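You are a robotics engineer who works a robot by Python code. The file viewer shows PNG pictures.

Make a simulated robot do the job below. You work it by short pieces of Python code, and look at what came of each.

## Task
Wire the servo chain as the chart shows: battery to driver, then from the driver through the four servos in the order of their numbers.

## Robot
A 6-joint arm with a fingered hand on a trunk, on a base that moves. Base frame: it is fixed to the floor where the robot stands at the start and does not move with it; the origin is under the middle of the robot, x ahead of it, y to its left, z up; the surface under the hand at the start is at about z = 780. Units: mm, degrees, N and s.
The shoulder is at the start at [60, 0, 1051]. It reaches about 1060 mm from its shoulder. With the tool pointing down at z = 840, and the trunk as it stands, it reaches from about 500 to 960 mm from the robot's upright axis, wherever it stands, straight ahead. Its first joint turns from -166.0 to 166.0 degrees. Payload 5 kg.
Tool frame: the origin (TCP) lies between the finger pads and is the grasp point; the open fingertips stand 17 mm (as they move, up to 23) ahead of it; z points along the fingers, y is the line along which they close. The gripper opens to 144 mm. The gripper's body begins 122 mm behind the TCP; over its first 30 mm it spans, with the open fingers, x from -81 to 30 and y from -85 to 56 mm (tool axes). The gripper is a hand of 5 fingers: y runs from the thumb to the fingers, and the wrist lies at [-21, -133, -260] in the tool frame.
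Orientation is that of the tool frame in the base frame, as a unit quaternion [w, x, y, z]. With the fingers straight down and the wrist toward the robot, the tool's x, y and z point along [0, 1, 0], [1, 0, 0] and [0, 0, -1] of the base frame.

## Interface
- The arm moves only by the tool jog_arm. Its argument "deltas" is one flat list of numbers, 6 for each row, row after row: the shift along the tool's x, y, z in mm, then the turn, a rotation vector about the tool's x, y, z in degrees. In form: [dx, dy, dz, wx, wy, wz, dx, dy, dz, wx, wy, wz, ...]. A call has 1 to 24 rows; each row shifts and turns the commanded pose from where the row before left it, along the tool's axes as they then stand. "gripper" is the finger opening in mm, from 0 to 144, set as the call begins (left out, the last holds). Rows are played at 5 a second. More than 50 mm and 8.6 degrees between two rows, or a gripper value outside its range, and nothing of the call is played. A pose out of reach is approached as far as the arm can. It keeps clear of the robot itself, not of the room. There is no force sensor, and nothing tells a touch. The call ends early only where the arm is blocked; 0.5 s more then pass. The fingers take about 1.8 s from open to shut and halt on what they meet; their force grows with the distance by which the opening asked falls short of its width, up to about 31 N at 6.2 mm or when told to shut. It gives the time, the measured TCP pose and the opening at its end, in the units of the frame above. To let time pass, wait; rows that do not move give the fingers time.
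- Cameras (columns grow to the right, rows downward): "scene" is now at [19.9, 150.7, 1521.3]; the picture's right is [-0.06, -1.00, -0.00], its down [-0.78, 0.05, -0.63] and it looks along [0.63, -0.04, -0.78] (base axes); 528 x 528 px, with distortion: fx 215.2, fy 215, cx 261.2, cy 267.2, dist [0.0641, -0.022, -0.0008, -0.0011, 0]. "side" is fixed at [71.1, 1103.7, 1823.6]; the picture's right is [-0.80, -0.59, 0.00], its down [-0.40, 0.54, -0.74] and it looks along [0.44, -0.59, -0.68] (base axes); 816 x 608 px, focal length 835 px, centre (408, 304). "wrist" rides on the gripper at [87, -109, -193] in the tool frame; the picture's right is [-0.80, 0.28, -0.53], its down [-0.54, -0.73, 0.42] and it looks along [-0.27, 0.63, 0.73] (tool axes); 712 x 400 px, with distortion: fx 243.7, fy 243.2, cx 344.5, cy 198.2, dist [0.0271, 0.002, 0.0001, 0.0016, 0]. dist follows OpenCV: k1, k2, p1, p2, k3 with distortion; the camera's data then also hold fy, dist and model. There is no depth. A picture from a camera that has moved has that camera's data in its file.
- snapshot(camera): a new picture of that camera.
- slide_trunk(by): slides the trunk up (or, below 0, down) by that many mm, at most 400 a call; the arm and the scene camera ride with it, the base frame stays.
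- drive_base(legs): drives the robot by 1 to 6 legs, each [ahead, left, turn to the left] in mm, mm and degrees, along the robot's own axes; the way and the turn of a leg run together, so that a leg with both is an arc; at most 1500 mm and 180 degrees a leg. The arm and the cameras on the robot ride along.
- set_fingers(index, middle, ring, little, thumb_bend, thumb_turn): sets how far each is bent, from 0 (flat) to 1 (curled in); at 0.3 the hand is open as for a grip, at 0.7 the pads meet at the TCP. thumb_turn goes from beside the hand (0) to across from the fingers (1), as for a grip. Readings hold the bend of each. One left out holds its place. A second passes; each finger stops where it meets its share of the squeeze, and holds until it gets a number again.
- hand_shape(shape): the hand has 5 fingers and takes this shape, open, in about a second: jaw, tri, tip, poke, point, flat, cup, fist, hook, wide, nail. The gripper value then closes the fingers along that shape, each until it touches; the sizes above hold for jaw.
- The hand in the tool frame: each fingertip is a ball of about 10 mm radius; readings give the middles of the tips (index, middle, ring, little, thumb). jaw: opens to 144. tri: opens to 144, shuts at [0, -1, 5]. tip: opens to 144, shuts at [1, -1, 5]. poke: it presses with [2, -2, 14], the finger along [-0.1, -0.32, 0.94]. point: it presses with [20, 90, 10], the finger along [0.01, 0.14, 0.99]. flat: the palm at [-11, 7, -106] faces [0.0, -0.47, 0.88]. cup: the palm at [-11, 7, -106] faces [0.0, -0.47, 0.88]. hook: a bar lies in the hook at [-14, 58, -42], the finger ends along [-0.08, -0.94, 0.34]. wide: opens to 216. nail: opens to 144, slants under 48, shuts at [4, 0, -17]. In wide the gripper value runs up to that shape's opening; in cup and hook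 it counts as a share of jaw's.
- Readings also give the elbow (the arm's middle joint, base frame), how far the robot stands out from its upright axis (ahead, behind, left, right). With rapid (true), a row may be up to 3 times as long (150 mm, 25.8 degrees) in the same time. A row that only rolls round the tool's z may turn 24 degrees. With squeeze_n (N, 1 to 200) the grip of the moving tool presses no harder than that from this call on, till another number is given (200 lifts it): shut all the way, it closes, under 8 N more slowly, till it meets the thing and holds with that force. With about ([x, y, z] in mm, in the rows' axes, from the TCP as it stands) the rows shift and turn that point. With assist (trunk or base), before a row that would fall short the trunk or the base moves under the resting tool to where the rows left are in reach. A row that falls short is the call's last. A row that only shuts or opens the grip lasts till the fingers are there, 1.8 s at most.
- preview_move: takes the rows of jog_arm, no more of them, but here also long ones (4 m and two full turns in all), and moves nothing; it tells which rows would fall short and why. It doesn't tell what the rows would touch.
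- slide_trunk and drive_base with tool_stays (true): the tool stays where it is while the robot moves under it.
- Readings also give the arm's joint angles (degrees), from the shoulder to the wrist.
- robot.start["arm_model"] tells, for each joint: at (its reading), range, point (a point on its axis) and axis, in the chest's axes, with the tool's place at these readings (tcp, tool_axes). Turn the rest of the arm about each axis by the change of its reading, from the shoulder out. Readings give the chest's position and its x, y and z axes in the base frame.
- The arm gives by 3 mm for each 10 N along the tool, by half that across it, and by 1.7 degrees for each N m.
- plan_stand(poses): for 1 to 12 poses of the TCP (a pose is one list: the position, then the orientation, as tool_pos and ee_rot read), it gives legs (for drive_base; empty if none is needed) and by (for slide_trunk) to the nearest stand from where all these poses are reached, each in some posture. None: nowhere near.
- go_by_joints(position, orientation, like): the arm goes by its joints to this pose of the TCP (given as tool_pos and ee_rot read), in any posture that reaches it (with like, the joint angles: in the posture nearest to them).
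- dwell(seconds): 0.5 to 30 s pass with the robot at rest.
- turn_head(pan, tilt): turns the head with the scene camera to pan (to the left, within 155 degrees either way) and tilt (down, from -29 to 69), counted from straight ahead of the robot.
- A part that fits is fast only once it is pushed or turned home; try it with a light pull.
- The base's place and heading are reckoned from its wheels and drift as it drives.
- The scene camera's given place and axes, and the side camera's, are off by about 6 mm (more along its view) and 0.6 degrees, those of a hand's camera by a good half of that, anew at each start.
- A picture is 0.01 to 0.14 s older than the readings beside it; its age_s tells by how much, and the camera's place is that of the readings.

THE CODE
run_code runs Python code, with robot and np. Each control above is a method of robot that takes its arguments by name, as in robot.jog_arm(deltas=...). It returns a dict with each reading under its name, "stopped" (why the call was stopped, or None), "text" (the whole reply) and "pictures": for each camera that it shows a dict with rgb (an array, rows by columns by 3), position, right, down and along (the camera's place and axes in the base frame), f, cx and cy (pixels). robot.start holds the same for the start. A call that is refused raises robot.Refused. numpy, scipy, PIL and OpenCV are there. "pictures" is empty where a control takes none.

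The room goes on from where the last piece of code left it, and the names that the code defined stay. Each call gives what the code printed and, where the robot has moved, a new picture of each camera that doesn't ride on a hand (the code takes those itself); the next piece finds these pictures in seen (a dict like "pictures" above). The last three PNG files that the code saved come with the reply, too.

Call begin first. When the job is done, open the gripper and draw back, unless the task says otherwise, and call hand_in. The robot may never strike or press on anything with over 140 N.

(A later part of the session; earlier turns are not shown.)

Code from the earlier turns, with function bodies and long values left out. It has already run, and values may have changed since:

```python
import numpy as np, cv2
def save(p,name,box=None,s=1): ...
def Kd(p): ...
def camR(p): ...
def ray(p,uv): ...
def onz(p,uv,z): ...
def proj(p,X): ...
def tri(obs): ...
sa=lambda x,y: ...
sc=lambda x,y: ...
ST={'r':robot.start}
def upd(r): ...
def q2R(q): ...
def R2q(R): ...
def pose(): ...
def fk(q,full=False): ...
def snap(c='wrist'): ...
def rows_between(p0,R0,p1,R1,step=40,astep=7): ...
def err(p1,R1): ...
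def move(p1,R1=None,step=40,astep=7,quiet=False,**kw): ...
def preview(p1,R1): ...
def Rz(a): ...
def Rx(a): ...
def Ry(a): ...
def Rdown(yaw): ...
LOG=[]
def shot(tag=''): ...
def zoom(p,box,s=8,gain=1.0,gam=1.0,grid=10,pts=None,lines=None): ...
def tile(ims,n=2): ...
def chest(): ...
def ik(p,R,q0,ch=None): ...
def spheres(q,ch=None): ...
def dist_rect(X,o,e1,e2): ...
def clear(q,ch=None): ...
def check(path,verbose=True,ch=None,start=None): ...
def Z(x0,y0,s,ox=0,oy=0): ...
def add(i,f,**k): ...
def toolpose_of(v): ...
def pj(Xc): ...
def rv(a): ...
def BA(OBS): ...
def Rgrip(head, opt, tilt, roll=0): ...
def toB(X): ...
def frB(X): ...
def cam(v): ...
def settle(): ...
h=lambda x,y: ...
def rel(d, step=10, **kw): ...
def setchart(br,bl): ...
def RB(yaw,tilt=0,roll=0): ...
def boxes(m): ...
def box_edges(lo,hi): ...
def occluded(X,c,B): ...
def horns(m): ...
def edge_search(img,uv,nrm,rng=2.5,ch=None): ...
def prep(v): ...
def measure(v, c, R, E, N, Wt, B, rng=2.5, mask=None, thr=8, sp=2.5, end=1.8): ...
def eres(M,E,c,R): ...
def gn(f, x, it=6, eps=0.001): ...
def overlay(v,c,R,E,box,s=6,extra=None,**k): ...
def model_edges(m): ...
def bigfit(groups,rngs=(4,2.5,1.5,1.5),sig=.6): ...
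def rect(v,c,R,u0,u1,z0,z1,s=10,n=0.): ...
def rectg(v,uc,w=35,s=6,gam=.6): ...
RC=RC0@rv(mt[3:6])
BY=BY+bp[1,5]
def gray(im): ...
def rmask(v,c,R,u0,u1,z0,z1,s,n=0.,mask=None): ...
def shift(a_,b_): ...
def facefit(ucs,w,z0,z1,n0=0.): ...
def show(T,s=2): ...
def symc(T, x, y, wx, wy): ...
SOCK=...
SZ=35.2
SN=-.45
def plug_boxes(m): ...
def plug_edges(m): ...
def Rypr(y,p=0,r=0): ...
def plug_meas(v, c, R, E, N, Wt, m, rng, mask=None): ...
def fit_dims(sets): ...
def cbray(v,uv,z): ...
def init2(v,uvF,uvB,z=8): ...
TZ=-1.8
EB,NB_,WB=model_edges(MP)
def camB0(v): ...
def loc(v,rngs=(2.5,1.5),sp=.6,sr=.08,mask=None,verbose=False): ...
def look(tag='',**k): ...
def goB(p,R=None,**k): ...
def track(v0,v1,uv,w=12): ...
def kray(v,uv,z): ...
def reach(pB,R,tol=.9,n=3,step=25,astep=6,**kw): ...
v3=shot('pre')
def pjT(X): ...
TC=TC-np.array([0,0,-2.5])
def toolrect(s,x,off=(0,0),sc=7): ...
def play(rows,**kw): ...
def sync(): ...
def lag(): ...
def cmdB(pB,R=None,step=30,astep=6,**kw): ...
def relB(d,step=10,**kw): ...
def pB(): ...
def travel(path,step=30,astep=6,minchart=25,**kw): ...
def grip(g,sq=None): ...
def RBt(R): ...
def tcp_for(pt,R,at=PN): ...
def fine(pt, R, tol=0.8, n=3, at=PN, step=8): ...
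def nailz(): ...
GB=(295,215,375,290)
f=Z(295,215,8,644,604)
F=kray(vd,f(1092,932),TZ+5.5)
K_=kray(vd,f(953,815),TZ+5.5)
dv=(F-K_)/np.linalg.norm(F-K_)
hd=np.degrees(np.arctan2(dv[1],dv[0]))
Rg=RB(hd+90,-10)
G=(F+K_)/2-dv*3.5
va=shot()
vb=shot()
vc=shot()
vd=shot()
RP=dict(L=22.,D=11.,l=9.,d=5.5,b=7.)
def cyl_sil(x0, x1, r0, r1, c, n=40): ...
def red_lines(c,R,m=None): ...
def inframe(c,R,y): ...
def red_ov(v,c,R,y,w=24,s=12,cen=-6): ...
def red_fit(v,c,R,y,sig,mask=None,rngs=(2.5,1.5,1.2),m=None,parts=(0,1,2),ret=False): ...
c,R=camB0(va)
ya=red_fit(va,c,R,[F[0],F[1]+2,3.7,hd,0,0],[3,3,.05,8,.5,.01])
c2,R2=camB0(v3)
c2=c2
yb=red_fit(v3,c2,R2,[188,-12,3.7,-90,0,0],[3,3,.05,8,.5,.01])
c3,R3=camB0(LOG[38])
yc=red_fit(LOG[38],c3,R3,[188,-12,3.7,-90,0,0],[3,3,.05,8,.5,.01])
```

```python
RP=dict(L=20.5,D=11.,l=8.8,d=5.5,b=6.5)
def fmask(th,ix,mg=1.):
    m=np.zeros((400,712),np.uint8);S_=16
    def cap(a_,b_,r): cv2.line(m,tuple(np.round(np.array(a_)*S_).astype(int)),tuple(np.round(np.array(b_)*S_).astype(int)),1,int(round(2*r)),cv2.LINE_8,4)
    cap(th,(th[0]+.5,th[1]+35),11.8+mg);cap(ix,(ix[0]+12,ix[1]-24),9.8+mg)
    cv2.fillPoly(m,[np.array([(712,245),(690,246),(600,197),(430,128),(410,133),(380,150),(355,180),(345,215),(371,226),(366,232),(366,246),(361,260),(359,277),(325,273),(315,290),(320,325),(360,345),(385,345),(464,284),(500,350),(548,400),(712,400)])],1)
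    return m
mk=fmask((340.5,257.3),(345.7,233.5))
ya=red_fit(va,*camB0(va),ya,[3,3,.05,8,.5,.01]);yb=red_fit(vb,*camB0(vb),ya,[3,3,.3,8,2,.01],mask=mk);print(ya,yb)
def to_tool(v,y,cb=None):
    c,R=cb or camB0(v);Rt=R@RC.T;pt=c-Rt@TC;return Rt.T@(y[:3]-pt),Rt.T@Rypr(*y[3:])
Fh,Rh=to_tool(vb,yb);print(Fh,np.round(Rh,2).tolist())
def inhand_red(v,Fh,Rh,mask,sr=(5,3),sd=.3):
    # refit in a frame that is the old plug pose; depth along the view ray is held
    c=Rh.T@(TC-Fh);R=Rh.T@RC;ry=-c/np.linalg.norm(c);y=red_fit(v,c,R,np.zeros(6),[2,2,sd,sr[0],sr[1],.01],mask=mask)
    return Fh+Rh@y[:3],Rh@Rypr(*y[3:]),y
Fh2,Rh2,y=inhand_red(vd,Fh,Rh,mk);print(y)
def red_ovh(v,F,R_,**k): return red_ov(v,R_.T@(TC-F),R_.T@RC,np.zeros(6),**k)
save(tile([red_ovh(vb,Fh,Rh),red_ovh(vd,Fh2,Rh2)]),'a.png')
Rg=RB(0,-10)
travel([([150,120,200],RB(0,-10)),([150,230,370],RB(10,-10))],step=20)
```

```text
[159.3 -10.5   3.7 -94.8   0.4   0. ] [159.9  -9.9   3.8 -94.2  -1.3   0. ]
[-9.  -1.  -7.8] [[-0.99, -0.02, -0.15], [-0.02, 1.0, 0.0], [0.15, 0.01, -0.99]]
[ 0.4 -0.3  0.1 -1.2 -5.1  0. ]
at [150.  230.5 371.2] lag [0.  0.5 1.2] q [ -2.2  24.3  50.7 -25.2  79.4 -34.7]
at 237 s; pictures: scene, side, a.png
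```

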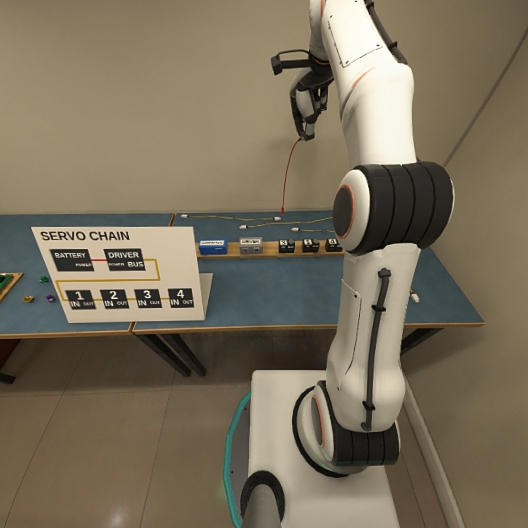

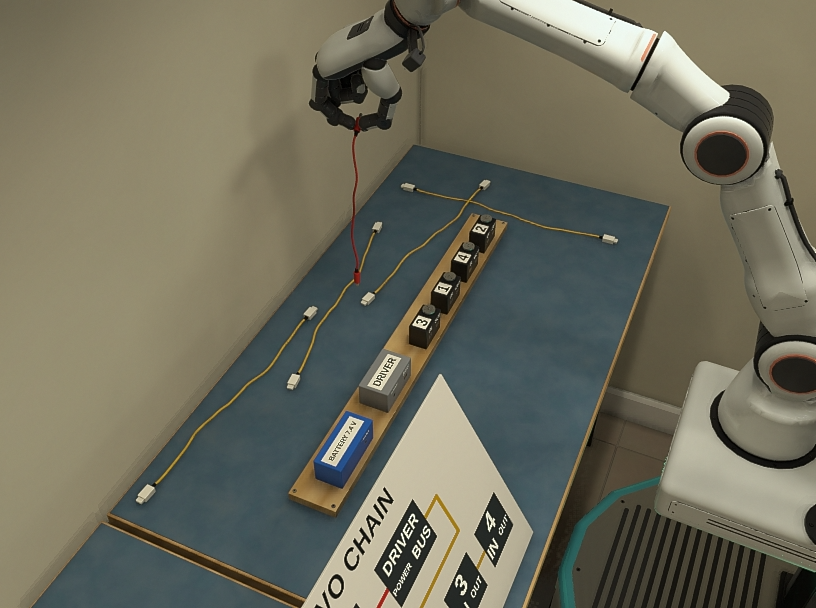

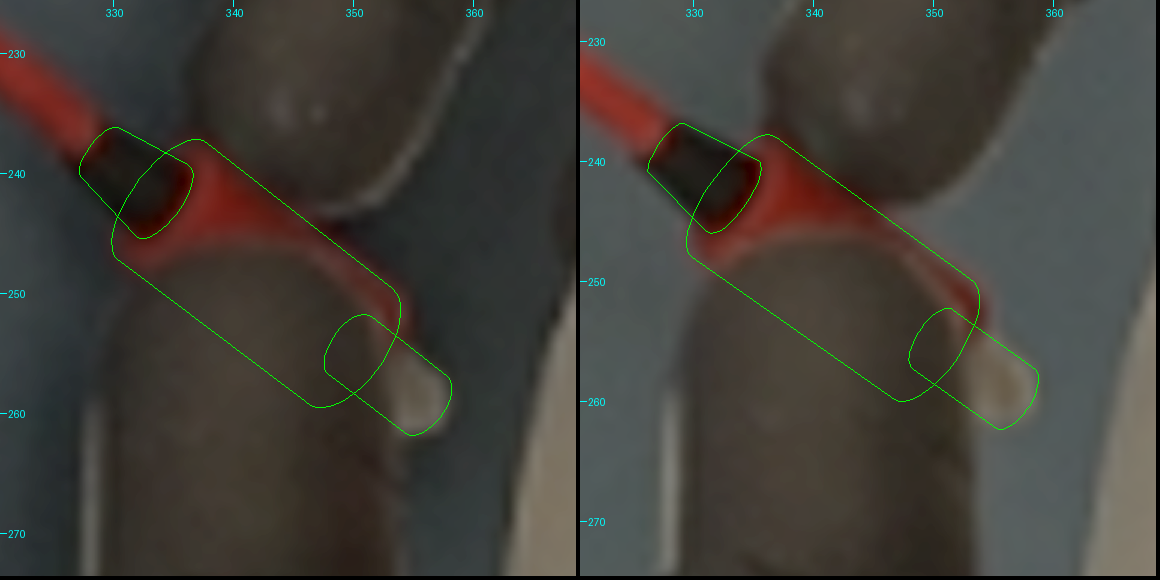

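```python
print(toB(tri([(seen['side'],(357,285)),(seen['scene'],(283,214))])[0]))
travel([([100,240,390],RB(30,-10)),([-60,260,390],RB(70,-10))],step=20)
robot.dwell(seconds=2);settle()
s=snap('side');c_=snap('scene');save(tile([zoom(s,(300,50,600,400),2,grid=50),zoom(c_,(200,100,400,330),3,grid=50)]),'a.png')
```

```text
[137.7 279.3 112.9]
at [-59.8 259.5 393.4] lag [ 0.2 -0.5  3.4] q [   9.5   -0.4   79.5    2.6  103.3 -114.7]
at 243 s; pictures: scene, side, a.png
```

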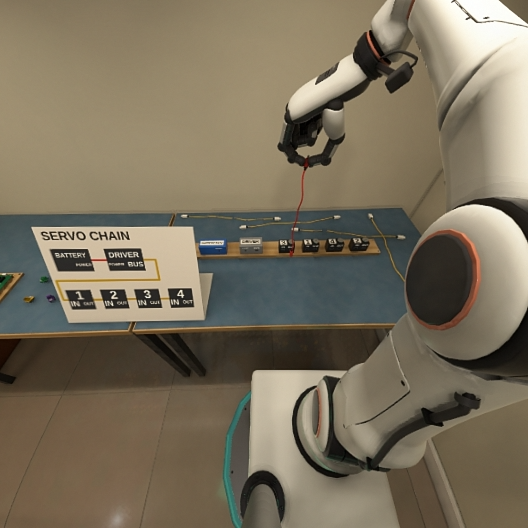

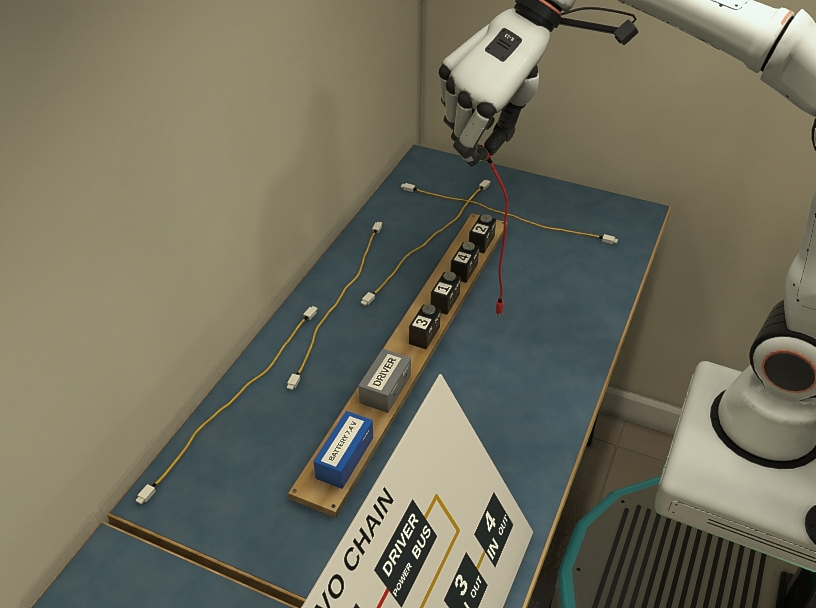

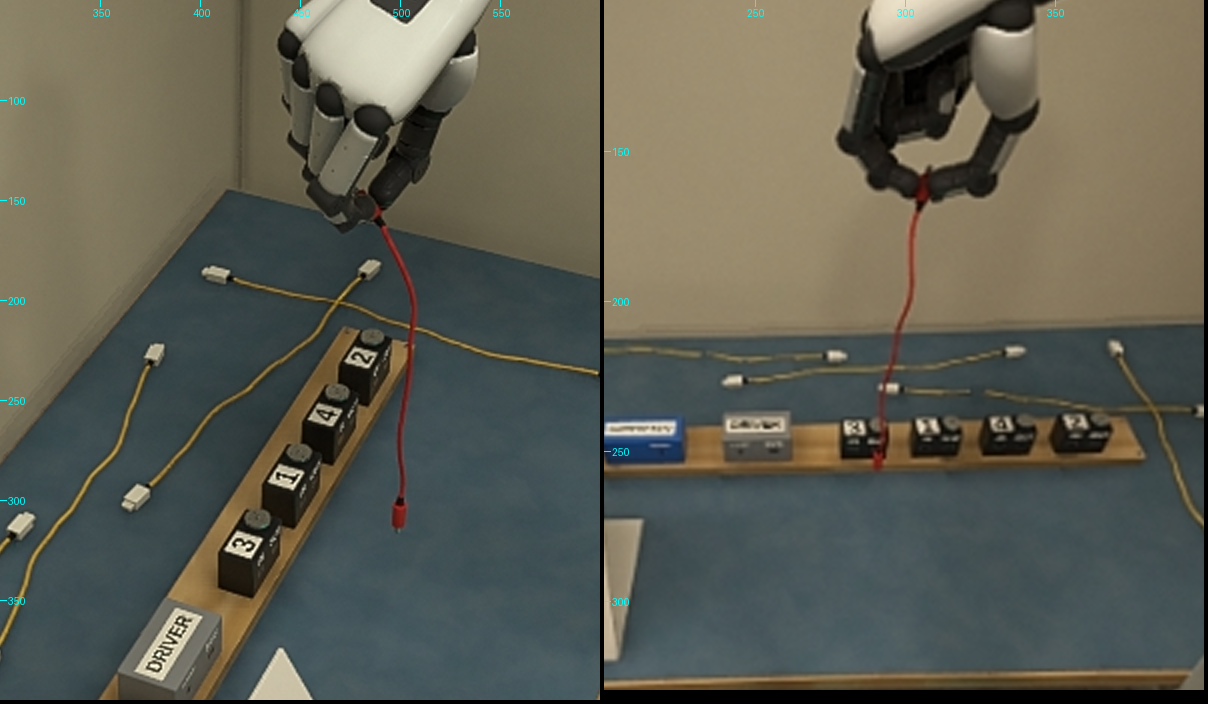

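```python
v1=shot()
travel([([-60,275,285],RB(70,-10)),([-55,340,220],RB(75,-10)),([-50,450,130],RB(85,-10)),([-50,500,70],RB(90,-10))],step=15)
v2=shot()
save(tile([red_ovh(v1,Fh,Rh),red_ovh(v2,Fh,Rh)]),'a.png');save(v2,'b.png',None,2)
```

```text
at [-49.7 499.   69.5] lag [ 0.3 -1.  -0.5] q [ -18.1   14.9  107.    31.8   55.2 -120.3]
at 251 s; pictures: scene, side, a.png, b.png
```

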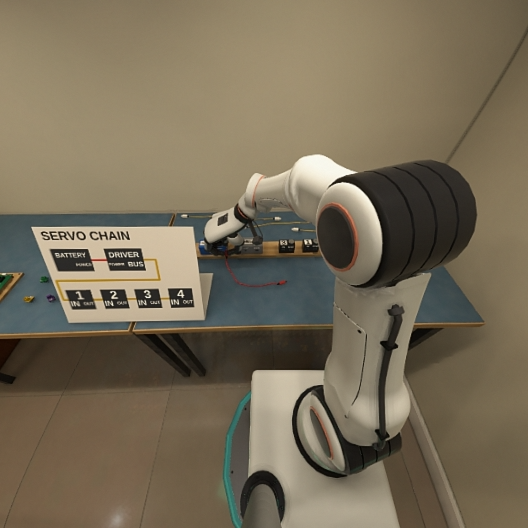

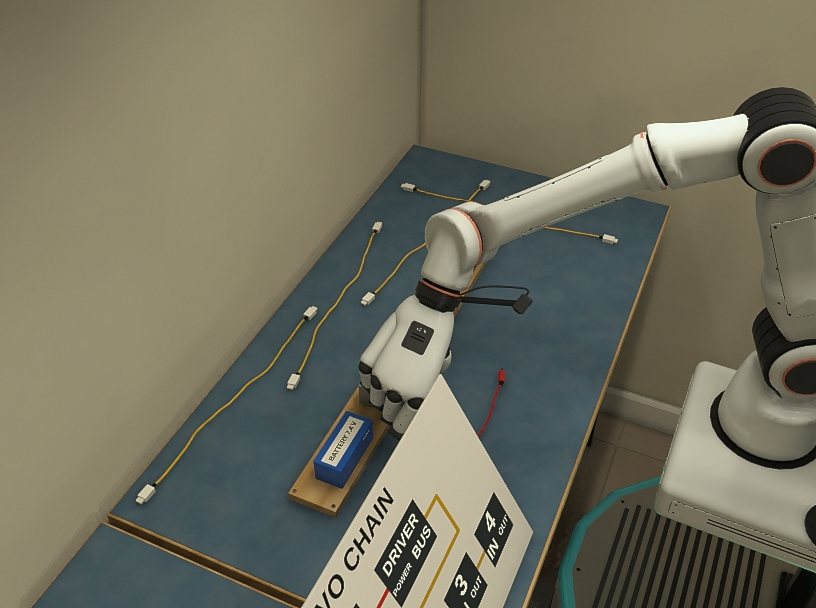

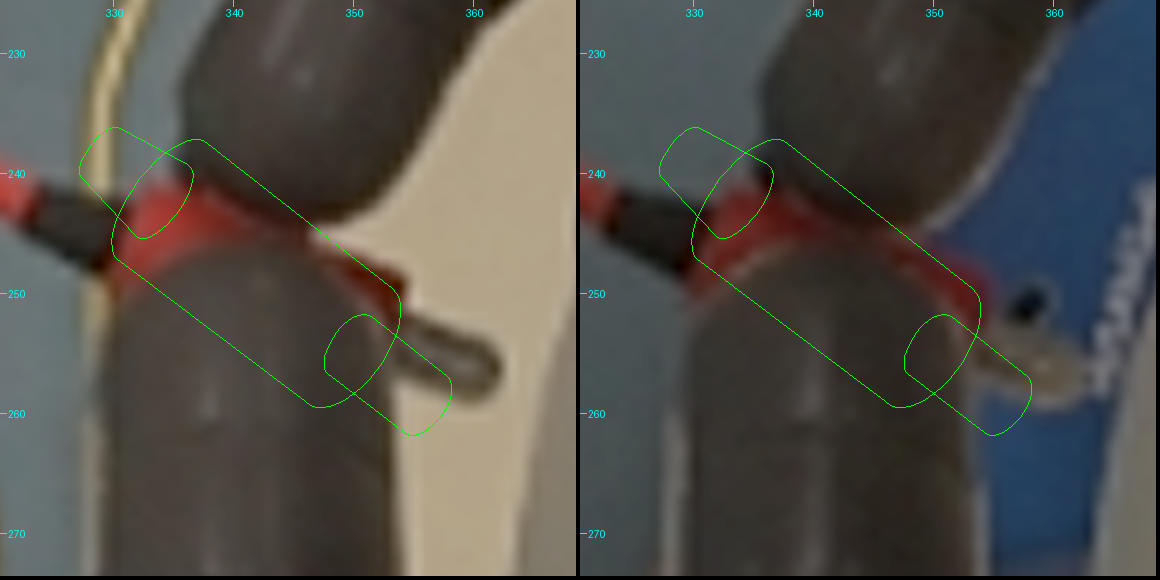

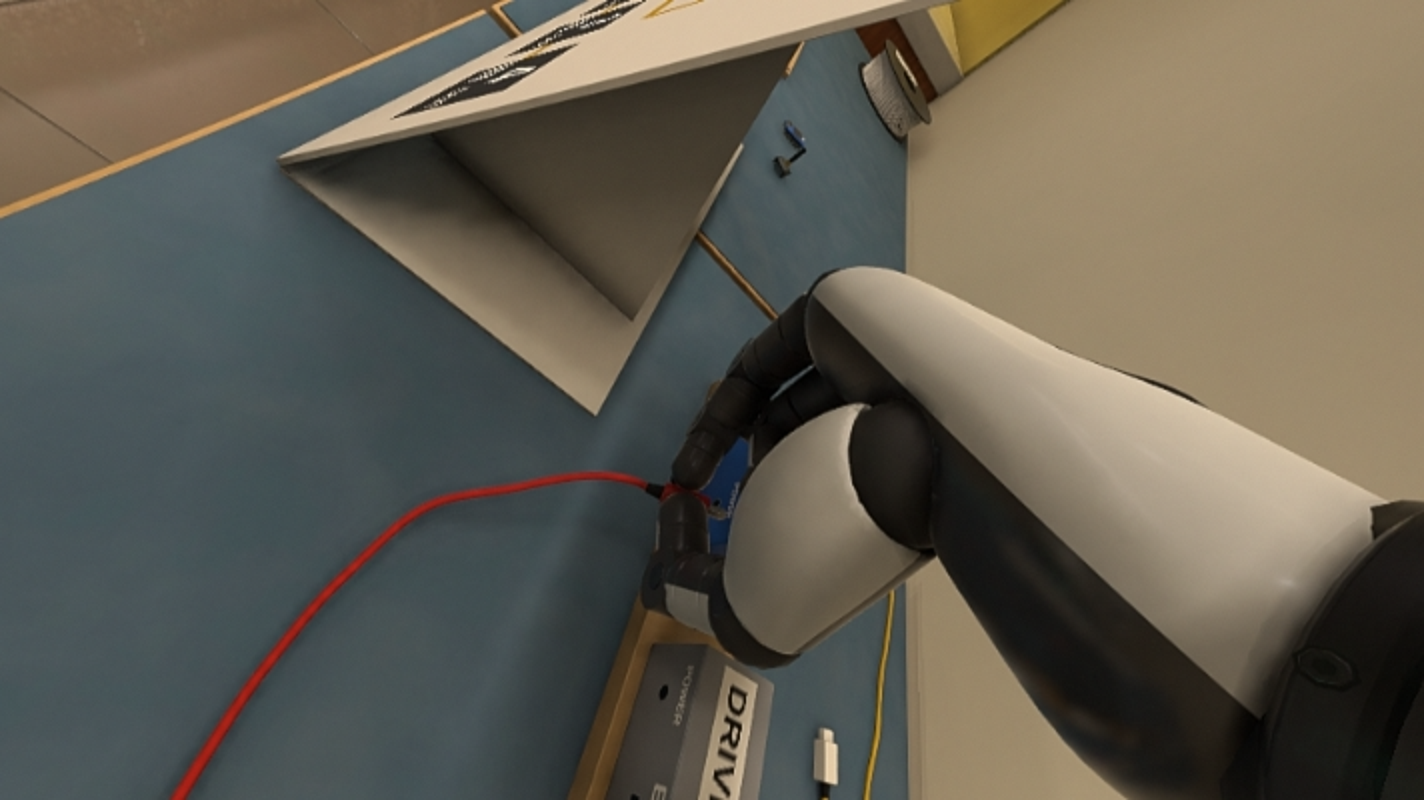

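```python
Rg=RB(88,-10)
travel([(tcp_for([-100,465,40],Rg),Rg),(tcp_for([-100,465,10],Rg),Rg)],step=12)
relB([0,0,-8],step=2);settle();print(nailz(),lag());va=shot()
print(grip(24));vb=shot()
save(tile([zoom(v,GB,8,gam=.7) for v in(va,vb)]),'a.png')
```

```text
at [-96.9 465.3   6.8] lag [-1.6 -0.   2. ] q [ -15.8   12.4  120.6   42.9   47.5 -130.7]
[-101.5  465.     5.1] [-1.5 -0.   3. ]
23.7
at 258 s; pictures: scene, side, a.png
```

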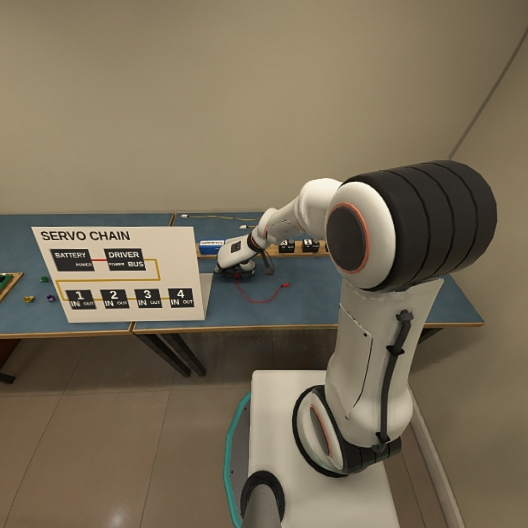

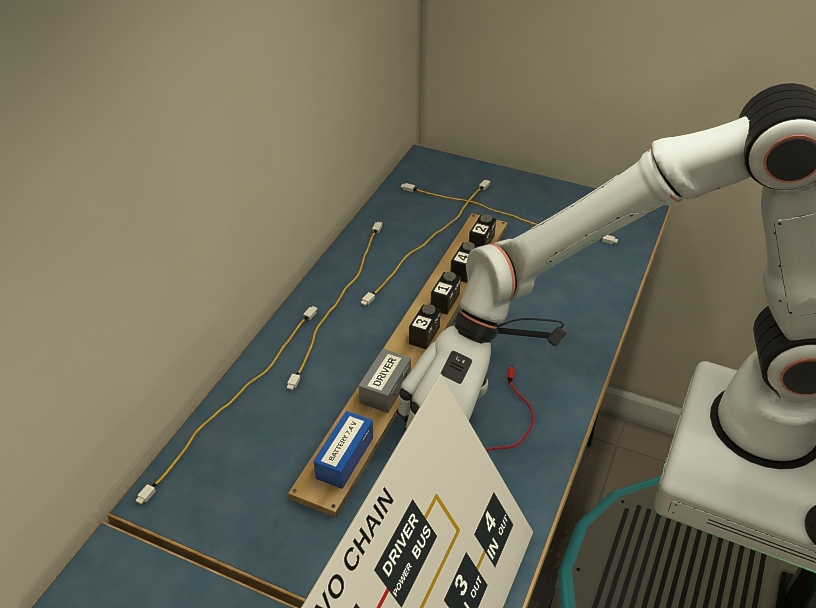

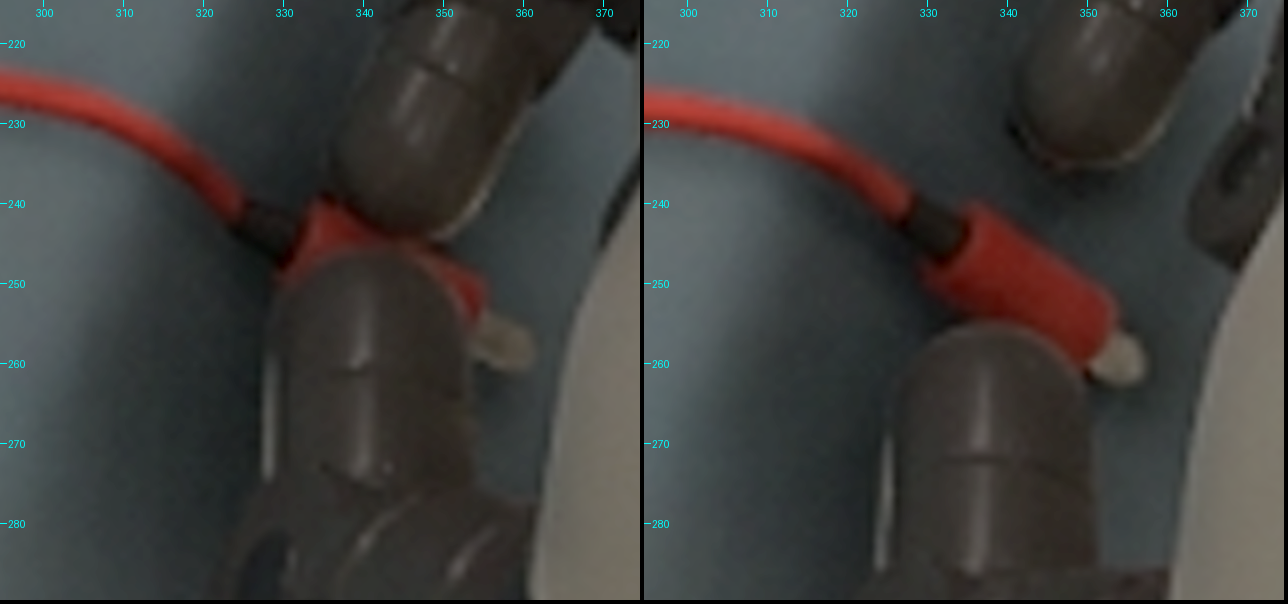

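```python
def red_on_table(v,uvF,uvK,mask=None):
    F=kray(v,uvF,TZ+5.5);K_=kray(v,uvK,TZ+5.5);dv=F-K_;hd=np.degrees(np.arctan2(dv[1],dv[0]))
    return red_fit(v,*camB0(v),[F[0],F[1],TZ+5.5,hd,0,0],[3,3,.05,8,.5,.01],mask=mask)
def touch_down(pre=2.5,maxn=6):
    sync()
    for i in range(maxn):
        relB([0,0,-2],step=2);settle()
        if lag()[2]>pre:break
    print('down',nailz(),lag())
y=red_on_table(vb,(350.5,256),(333.5,244));print(y)
dv=Rz(y[3])@np.array([1.,0,0]);G=y[:3]-dv*13.5;Rg=RB(y[3]+90,-10)
print(fine([G[0],G[1],TZ+7],Rg));touch_down();va=shot()
print(grip(0,25),ST['r']['fingertips']);vb=shot()
relB([0,0,34],step=6);settle();vc=shot();print(ST['r']['finger_gap'],nailz())
ya=red_fit(va,*camB0(va),y,[3,3,.05,8,.5,.01]);yb=red_fit(vb,*camB0(vb),ya,[3,3,.3,8,2,.01],mask=mk);print(ya,yb)
Fh,Rh=to_tool(vb,yb);print(Fh,np.round(Rh,2).tolist())
Fh2,Rh2,y=inhand_red(vc,Fh,Rh,mk);print(y)
save(tile([red_ov(va,*camB0(va),ya),red_ovh(vb,Fh,Rh),red_ovh(vc,Fh,Rh),red_ovh(vc,Fh2,Rh2)]),'a.png')
```

```text
[-87.5 464.3   3.7   0.   -0.1   0. ]
[-1.   0.4 -1.2]
down [-99.8 464.5   1.4] [ 2.2 -0.2  3.4]
5.7 [[5.2, 12.4, -15.8], [-12.6, -5.7, -66.4], [-34.8, -10.2, -77.8], [-51.3, -11.9, -87.9], [3.0, -13.2, -17.9]]
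3.2 [-99.7 463.4  31.4]
[-86.5 465.3   3.7   1.9  -0.1   0. ] [-86.2 465.2   3.8   3.1  -0.4   0. ]
[-10.8   1.   -6.8] [[-0.98, 0.06, -0.17], [0.06, 1.0, 0.01], [0.17, -0.0, -0.99]]
[  1.1   0.4   0.2  -1.7 -10.7  -0. ]
at 270 s; pictures: scene, side, a.png
```

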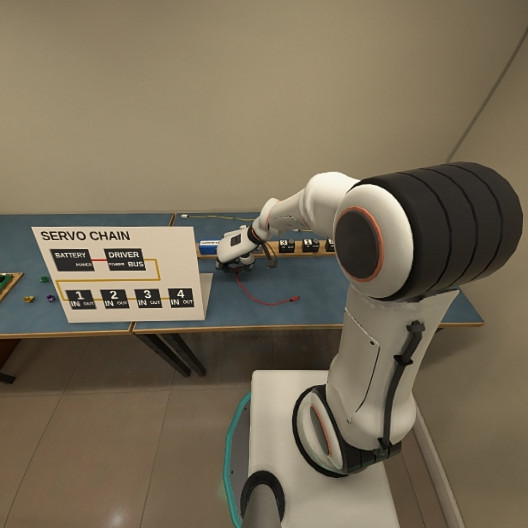

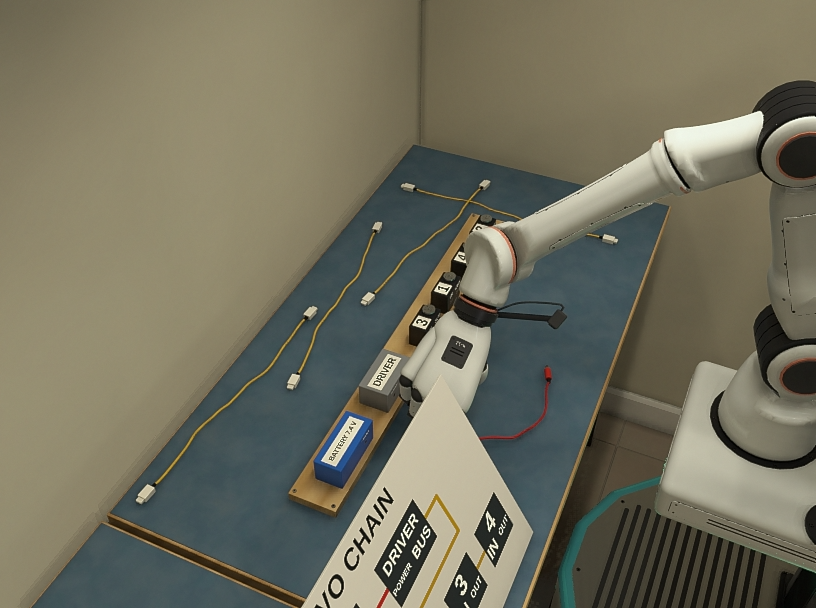

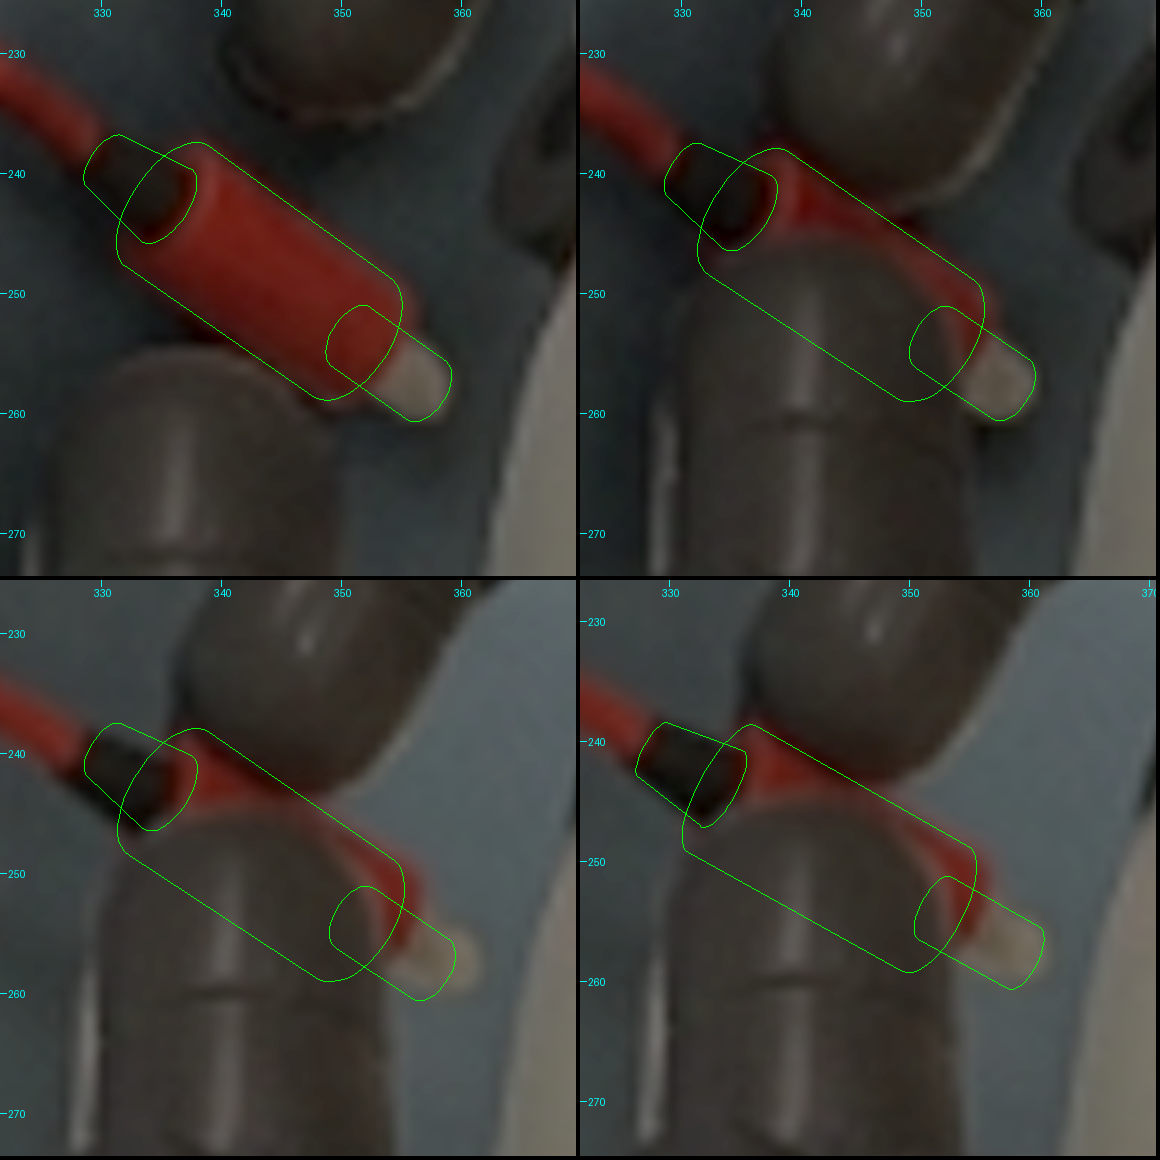

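```python
RP=dict(L=21.6,D=11.,l=7.8,d=5.5,b=6.)
Fh=Fh+Rh[:,0]*1.0
def refit_red(v,F,R_,**k):
    F2,R2,y=inhand_red(v,F,R_,mk,**k);return F2,R2
Fh2,Rh2=refit_red(vc,Fh2+Rh2[:,0],Rh2,sr=(4,6));print(Fh2,np.round(Rh2,2).tolist())
def level_R(Rh,head=0,pitch=0):
    # tool orientation (base frame) that puts the plug's axis at the given heading/pitch, tool y kept level
    ax=Rh[:,0];y=np.array([0,1.,0])-ax*ax[1];y/=np.linalg.norm(y);Rp=np.array([ax,y*np.sign(Rh[1,1]),np.cross(ax,y*np.sign(Rh[1,1]))]).T
    return Rz(BY)@Rypr(head,pitch)@Rp.T
Ri=level_R(Rh2,0,-1);print(np.round(RBt(Ri),2).tolist())
TIP=Fh2+Rh2[:,0]*RP['l'];sk=np.array([SN,SOCK['BAT'],SZ])
travel([(tcp_for(sk+[-45,-20,10],Ri,TIP),Ri),(tcp_for(sk+[-9,0,1],Ri,TIP),Ri)],step=10)
v=look('bat',mask=mk,verbose=True)
def sock_lines(name,c,R):
    u=SOCK[name]
    if name in('BAT','DPOW'): a_=np.linspace(0,2*np.pi,25);X=np.c_[a_*0+SN,u+3.2*np.cos(a_),SZ+3.2*np.sin(a_)]
    else: X=np.array([[SN,u+i*5.5,SZ+j*2.9] for i,j in((1,1),(1,-1),(-1,-1),(-1,1),(1,1))])
    return [pj((X-c)@R)]
Fh2,Rh2=refit_red(v,Fh2,Rh2);print(Fh2,np.round(Rh2,2).tolist())
save(tile([zoom(v,(320,215,385,285),10,gam=.7),zoom(v,(320,215,385,285),10,gam=.7,lines=sock_lines('BAT',*v['cb'])+red_lines(Rh2.T@(TC-Fh2),Rh2.T@RC))]),'a.png')
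save(overlay(v,*v['cb'],EB,(250,120,480,400),3.5,gam=.7),'b.png')
```

```text
[-12.8   1.4  -6.8] [[-0.99, -0.02, 0.1], [-0.02, 1.0, 0.0], [-0.1, 0.0, -1.0]]
[[-1.0, -0.02, -0.08], [-0.02, 1.0, -0.0], [0.08, -0.0, -1.0]]
at [-28.5 530.   32.9] lag [ 2.  -2.1  2.6] q [ -18.5   31.4   88.9   23.5   70.7 -113.9]
loc 227 med 0.29 [-0.63, -0.68, -0.36, -0.02, 0.06, -0.04] tcp [-30.02, 528.86, 31.16]
[-13.    1.2  -7. ] [[-0.99, -0.04, 0.13], [-0.04, 1.0, 0.0], [-0.14, -0.0, -0.99]]
at 276 s; pictures: scene, side, a.png, b.png
```

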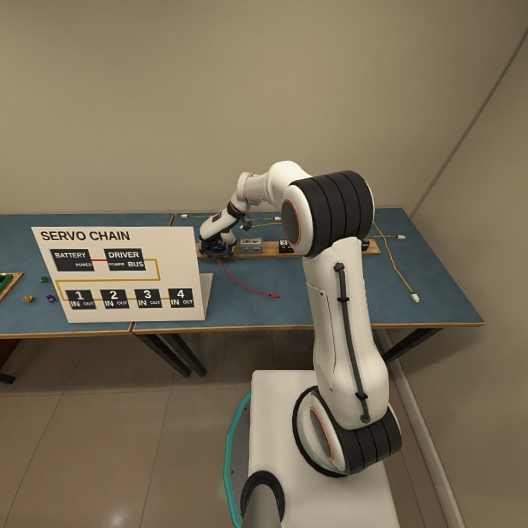

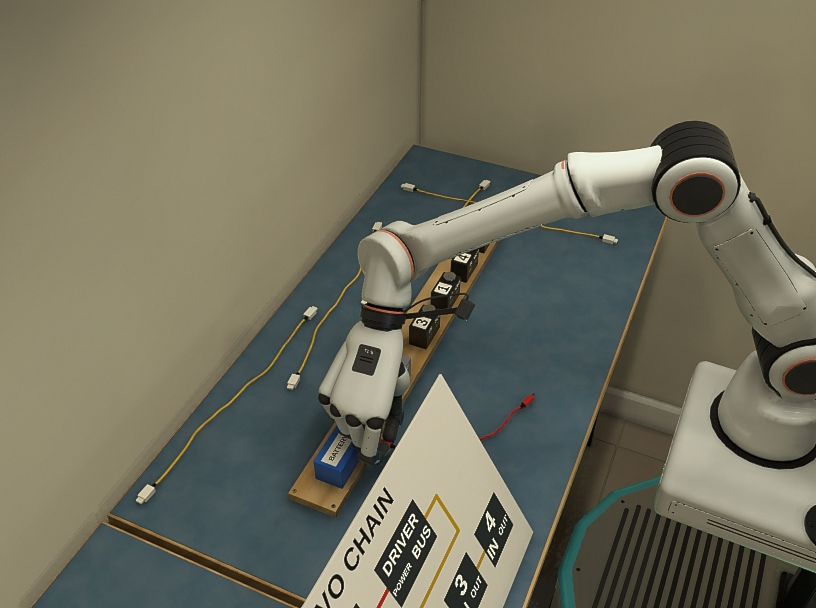

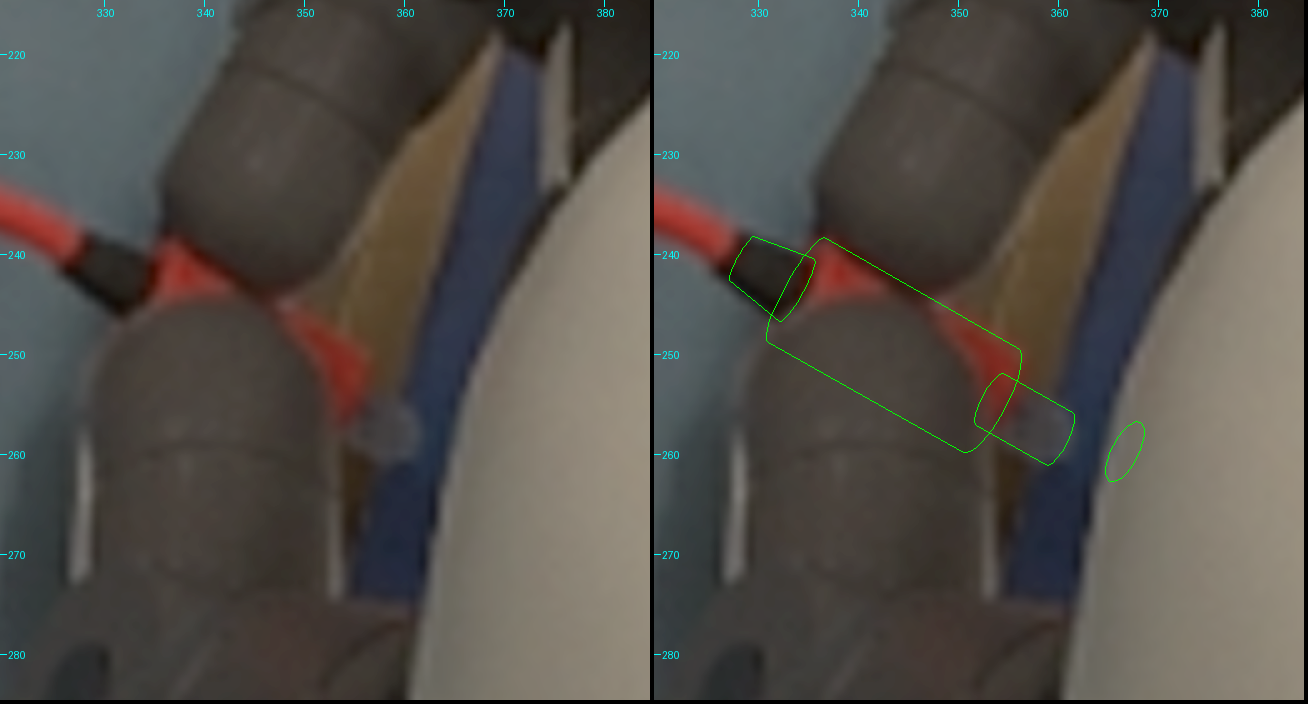

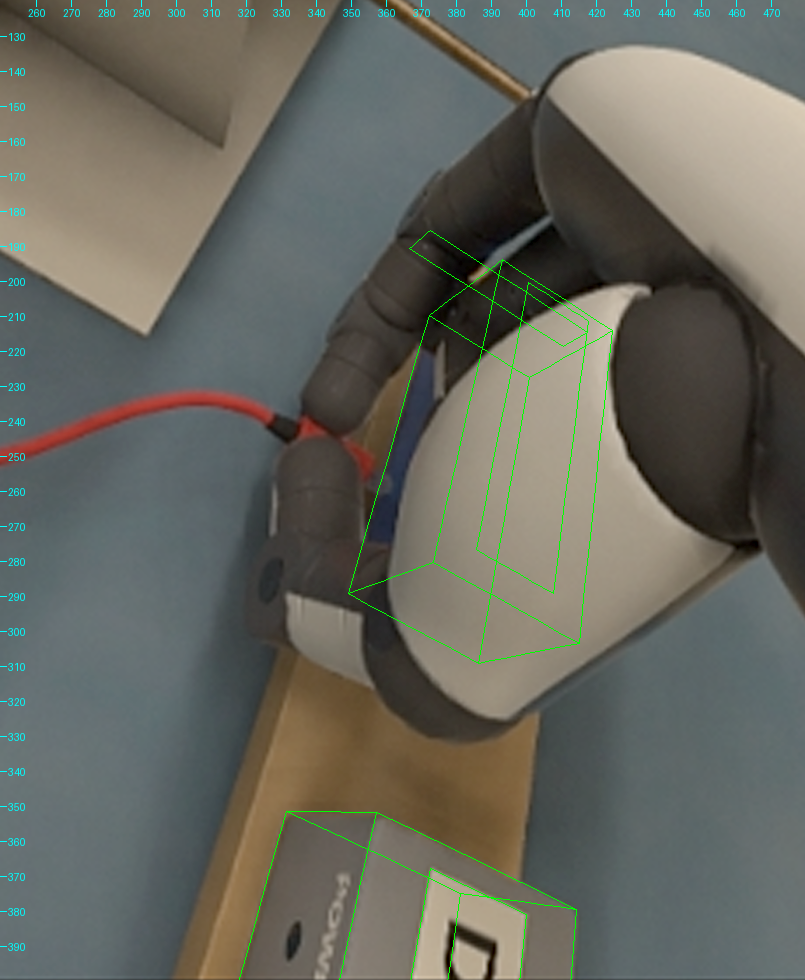

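```python
def tipB(v,T): p,R=v['tb'];return p+R@T
def state_red(name,verbose=True,refit=True):
    global Fh2,Rh2,TIP
    v=look(name,mask=mk)
    if refit: Fh2,Rh2=refit_red(v,Fh2,Rh2,sr=(2,2))
    TIP=Fh2+Rh2[:,0]*RP['l'];e=tipB(v,TIP)-[SN,SOCK[name],SZ];ax=v['tb'][1]@Rh2[:,0]
    v['ov']=sock_lines(name,*v['cb'])+red_lines(Rh2.T@(TC-Fh2),Rh2.T@RC)
    if verbose:print(v['id'],'tip-socket',np.round(e,2).tolist(),'yaw %.1f pitch-up %.1f'%(np.degrees(np.arctan2(ax[1],ax[0])),np.degrees(np.arcsin(ax[2]))),'TIP',TIP,'lag',lag(),'gap',ST['r']['finger_gap'])
    return v,e
def two(v,box=(335,232,375,277),s=14): return np.hstack([zoom(v,box,s,gam=.6),zoom(v,box,s,gam=.6,lines=v['ov'])])
v,e=state_red('BAT')
relB(np.array([-4,-8,1])-e,step=3);v1,e=state_red('BAT')
save(two(v1),'a.png')
```

```text
76 tip-socket [-8.28, -3.72, 2.49] yaw -1.9 pitch-up 3.6 TIP [-20.7   0.9  -8.3] lag [ 2.  -2.1  2.6] gap 2.0
77 tip-socket [-3.74, -8.33, 1.22] yaw -2.3 pitch-up 4.3 TIP [-20.4   0.6  -8.6] lag [ 2.  -3.4  1.7] gap 2.0
at 278 s; pictures: scene, side, a.png
```

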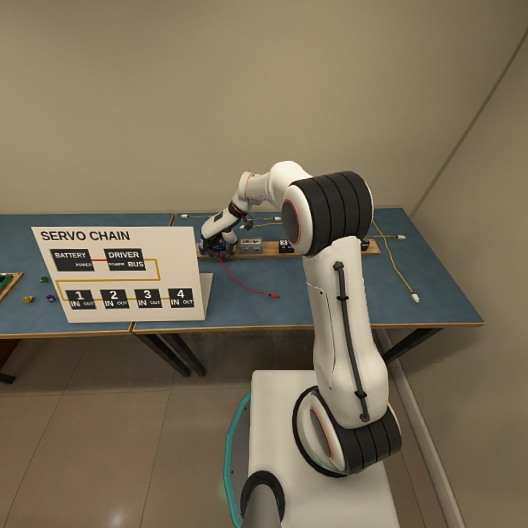

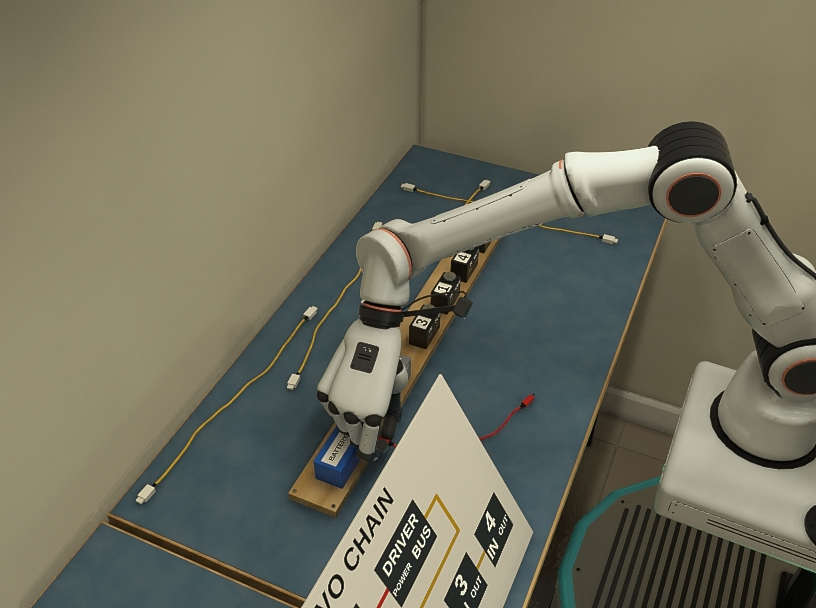

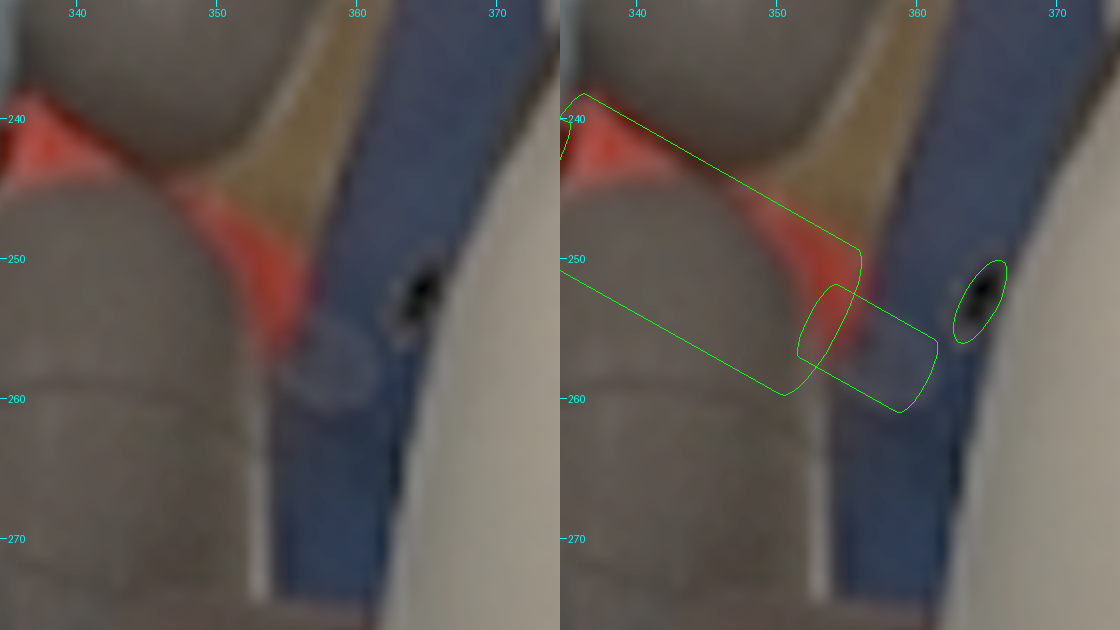

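```python
def servo_to(state,name,tgt,tol=.5,n=6,gain=.8):
    for i in range(n+1):
        v,e=state(name,refit=False);d=np.array(tgt,float)-e
        if (abs(d[1:]).max()<tol and abs(d[0])<1) or i==n:break
        relB(d*(1 if np.linalg.norm(d)>3 else gain),step=3)
    return v,e
v,e=servo_to(state_red,'BAT',[-2,0,0]);vs=[v]
for i in range(3):
    relB([2,0,0],step=1);v,e=state_red('BAT',refit=False);vs.append(v)
save(tile([two(v,(325,230,370,272),8) for v in vs]),'a.png')
```

```text
78 tip-socket [-3.76, -8.33, 1.28] yaw -2.3 pitch-up 4.3 TIP [-20.4   0.6  -8.6] lag [ 2.  -3.4  1.8] gap 2.0
79 tip-socket [-2.04, 0.24, 0.32] yaw -2.2 pitch-up 4.5 TIP [-20.4   0.6  -8.6] lag [ 1.5 -2.5  1.6] gap 2.6
80 tip-socket [0.14, 0.93, -0.63] yaw -2.2 pitch-up 4.5 TIP [-20.4   0.6  -8.6] lag [ 1.5 -1.1  1.4] gap 1.4
81 tip-socket [0.63, 0.88, -0.44] yaw -2.1 pitch-up 4.6 TIP [-20.4   0.6  -8.6] lag [ 0.3 -1.1  1.2] gap 1.3
82 tip-socket [2.34, 1.33, -0.43] yaw -2.2 pitch-up 4.5 TIP [-20.4   0.6  -8.6] lag [ 0.4 -1.4  0.6] gap 1.4
at 284 s; pictures: scene, side, a.png
```

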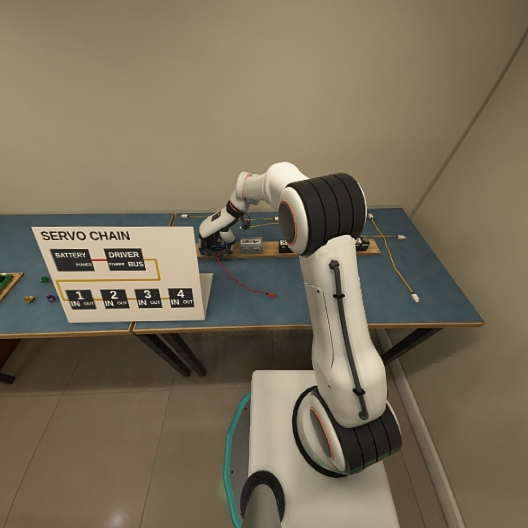

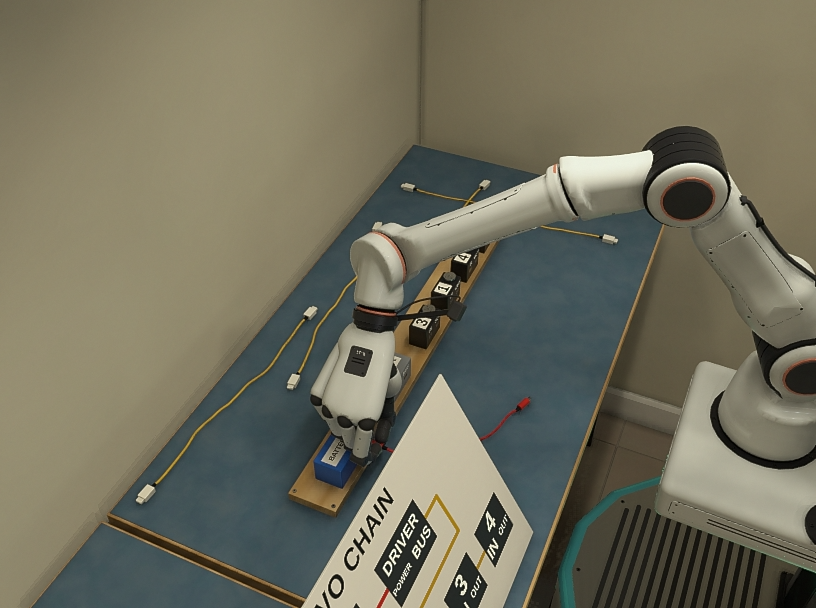

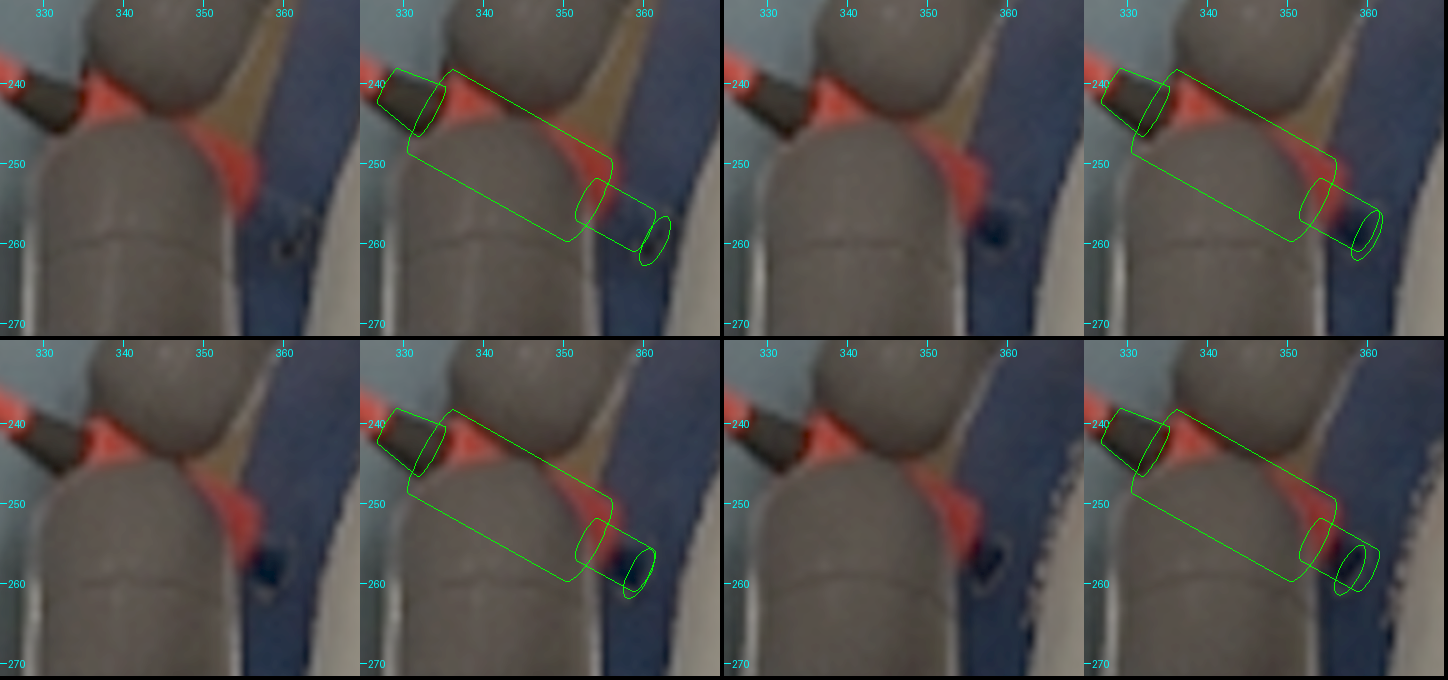

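```python
vs=[]
for d in([2,-.7,0],[2,0,0],[2,0,0],[2,0,0]):
    relB(d,step=1);v,e=state_red('BAT',refit=False);vs.append(v)
save(tile([two(v,(325,230,370,272),8) for v in vs]),'a.png')
```

```text
83 tip-socket [3.3, 1.49, -0.31] yaw -2.1 pitch-up 4.4 TIP [-20.4   0.6  -8.6] lag [0.5 0.8 1.2] gap 1.4
84 tip-socket [5.31, 1.45, -1.08] yaw -2.0 pitch-up 4.6 TIP [-20.4   0.6  -8.6] lag [-0.5 -0.3  0.3] gap 1.2
85 tip-socket [7.25, 1.25, -0.36] yaw -2.0 pitch-up 4.4 TIP [-20.4   0.6  -8.6] lag [-1.3 -0.4  0.9] gap 0.7
86 tip-socket [8.11, 0.93, -0.15] yaw -2.0 pitch-up 4.4 TIP [-20.4   0.6  -8.6] lag [-2.5  0.8  1.6] gap 0.8
at 289 s; pictures: scene, side, a.png
```

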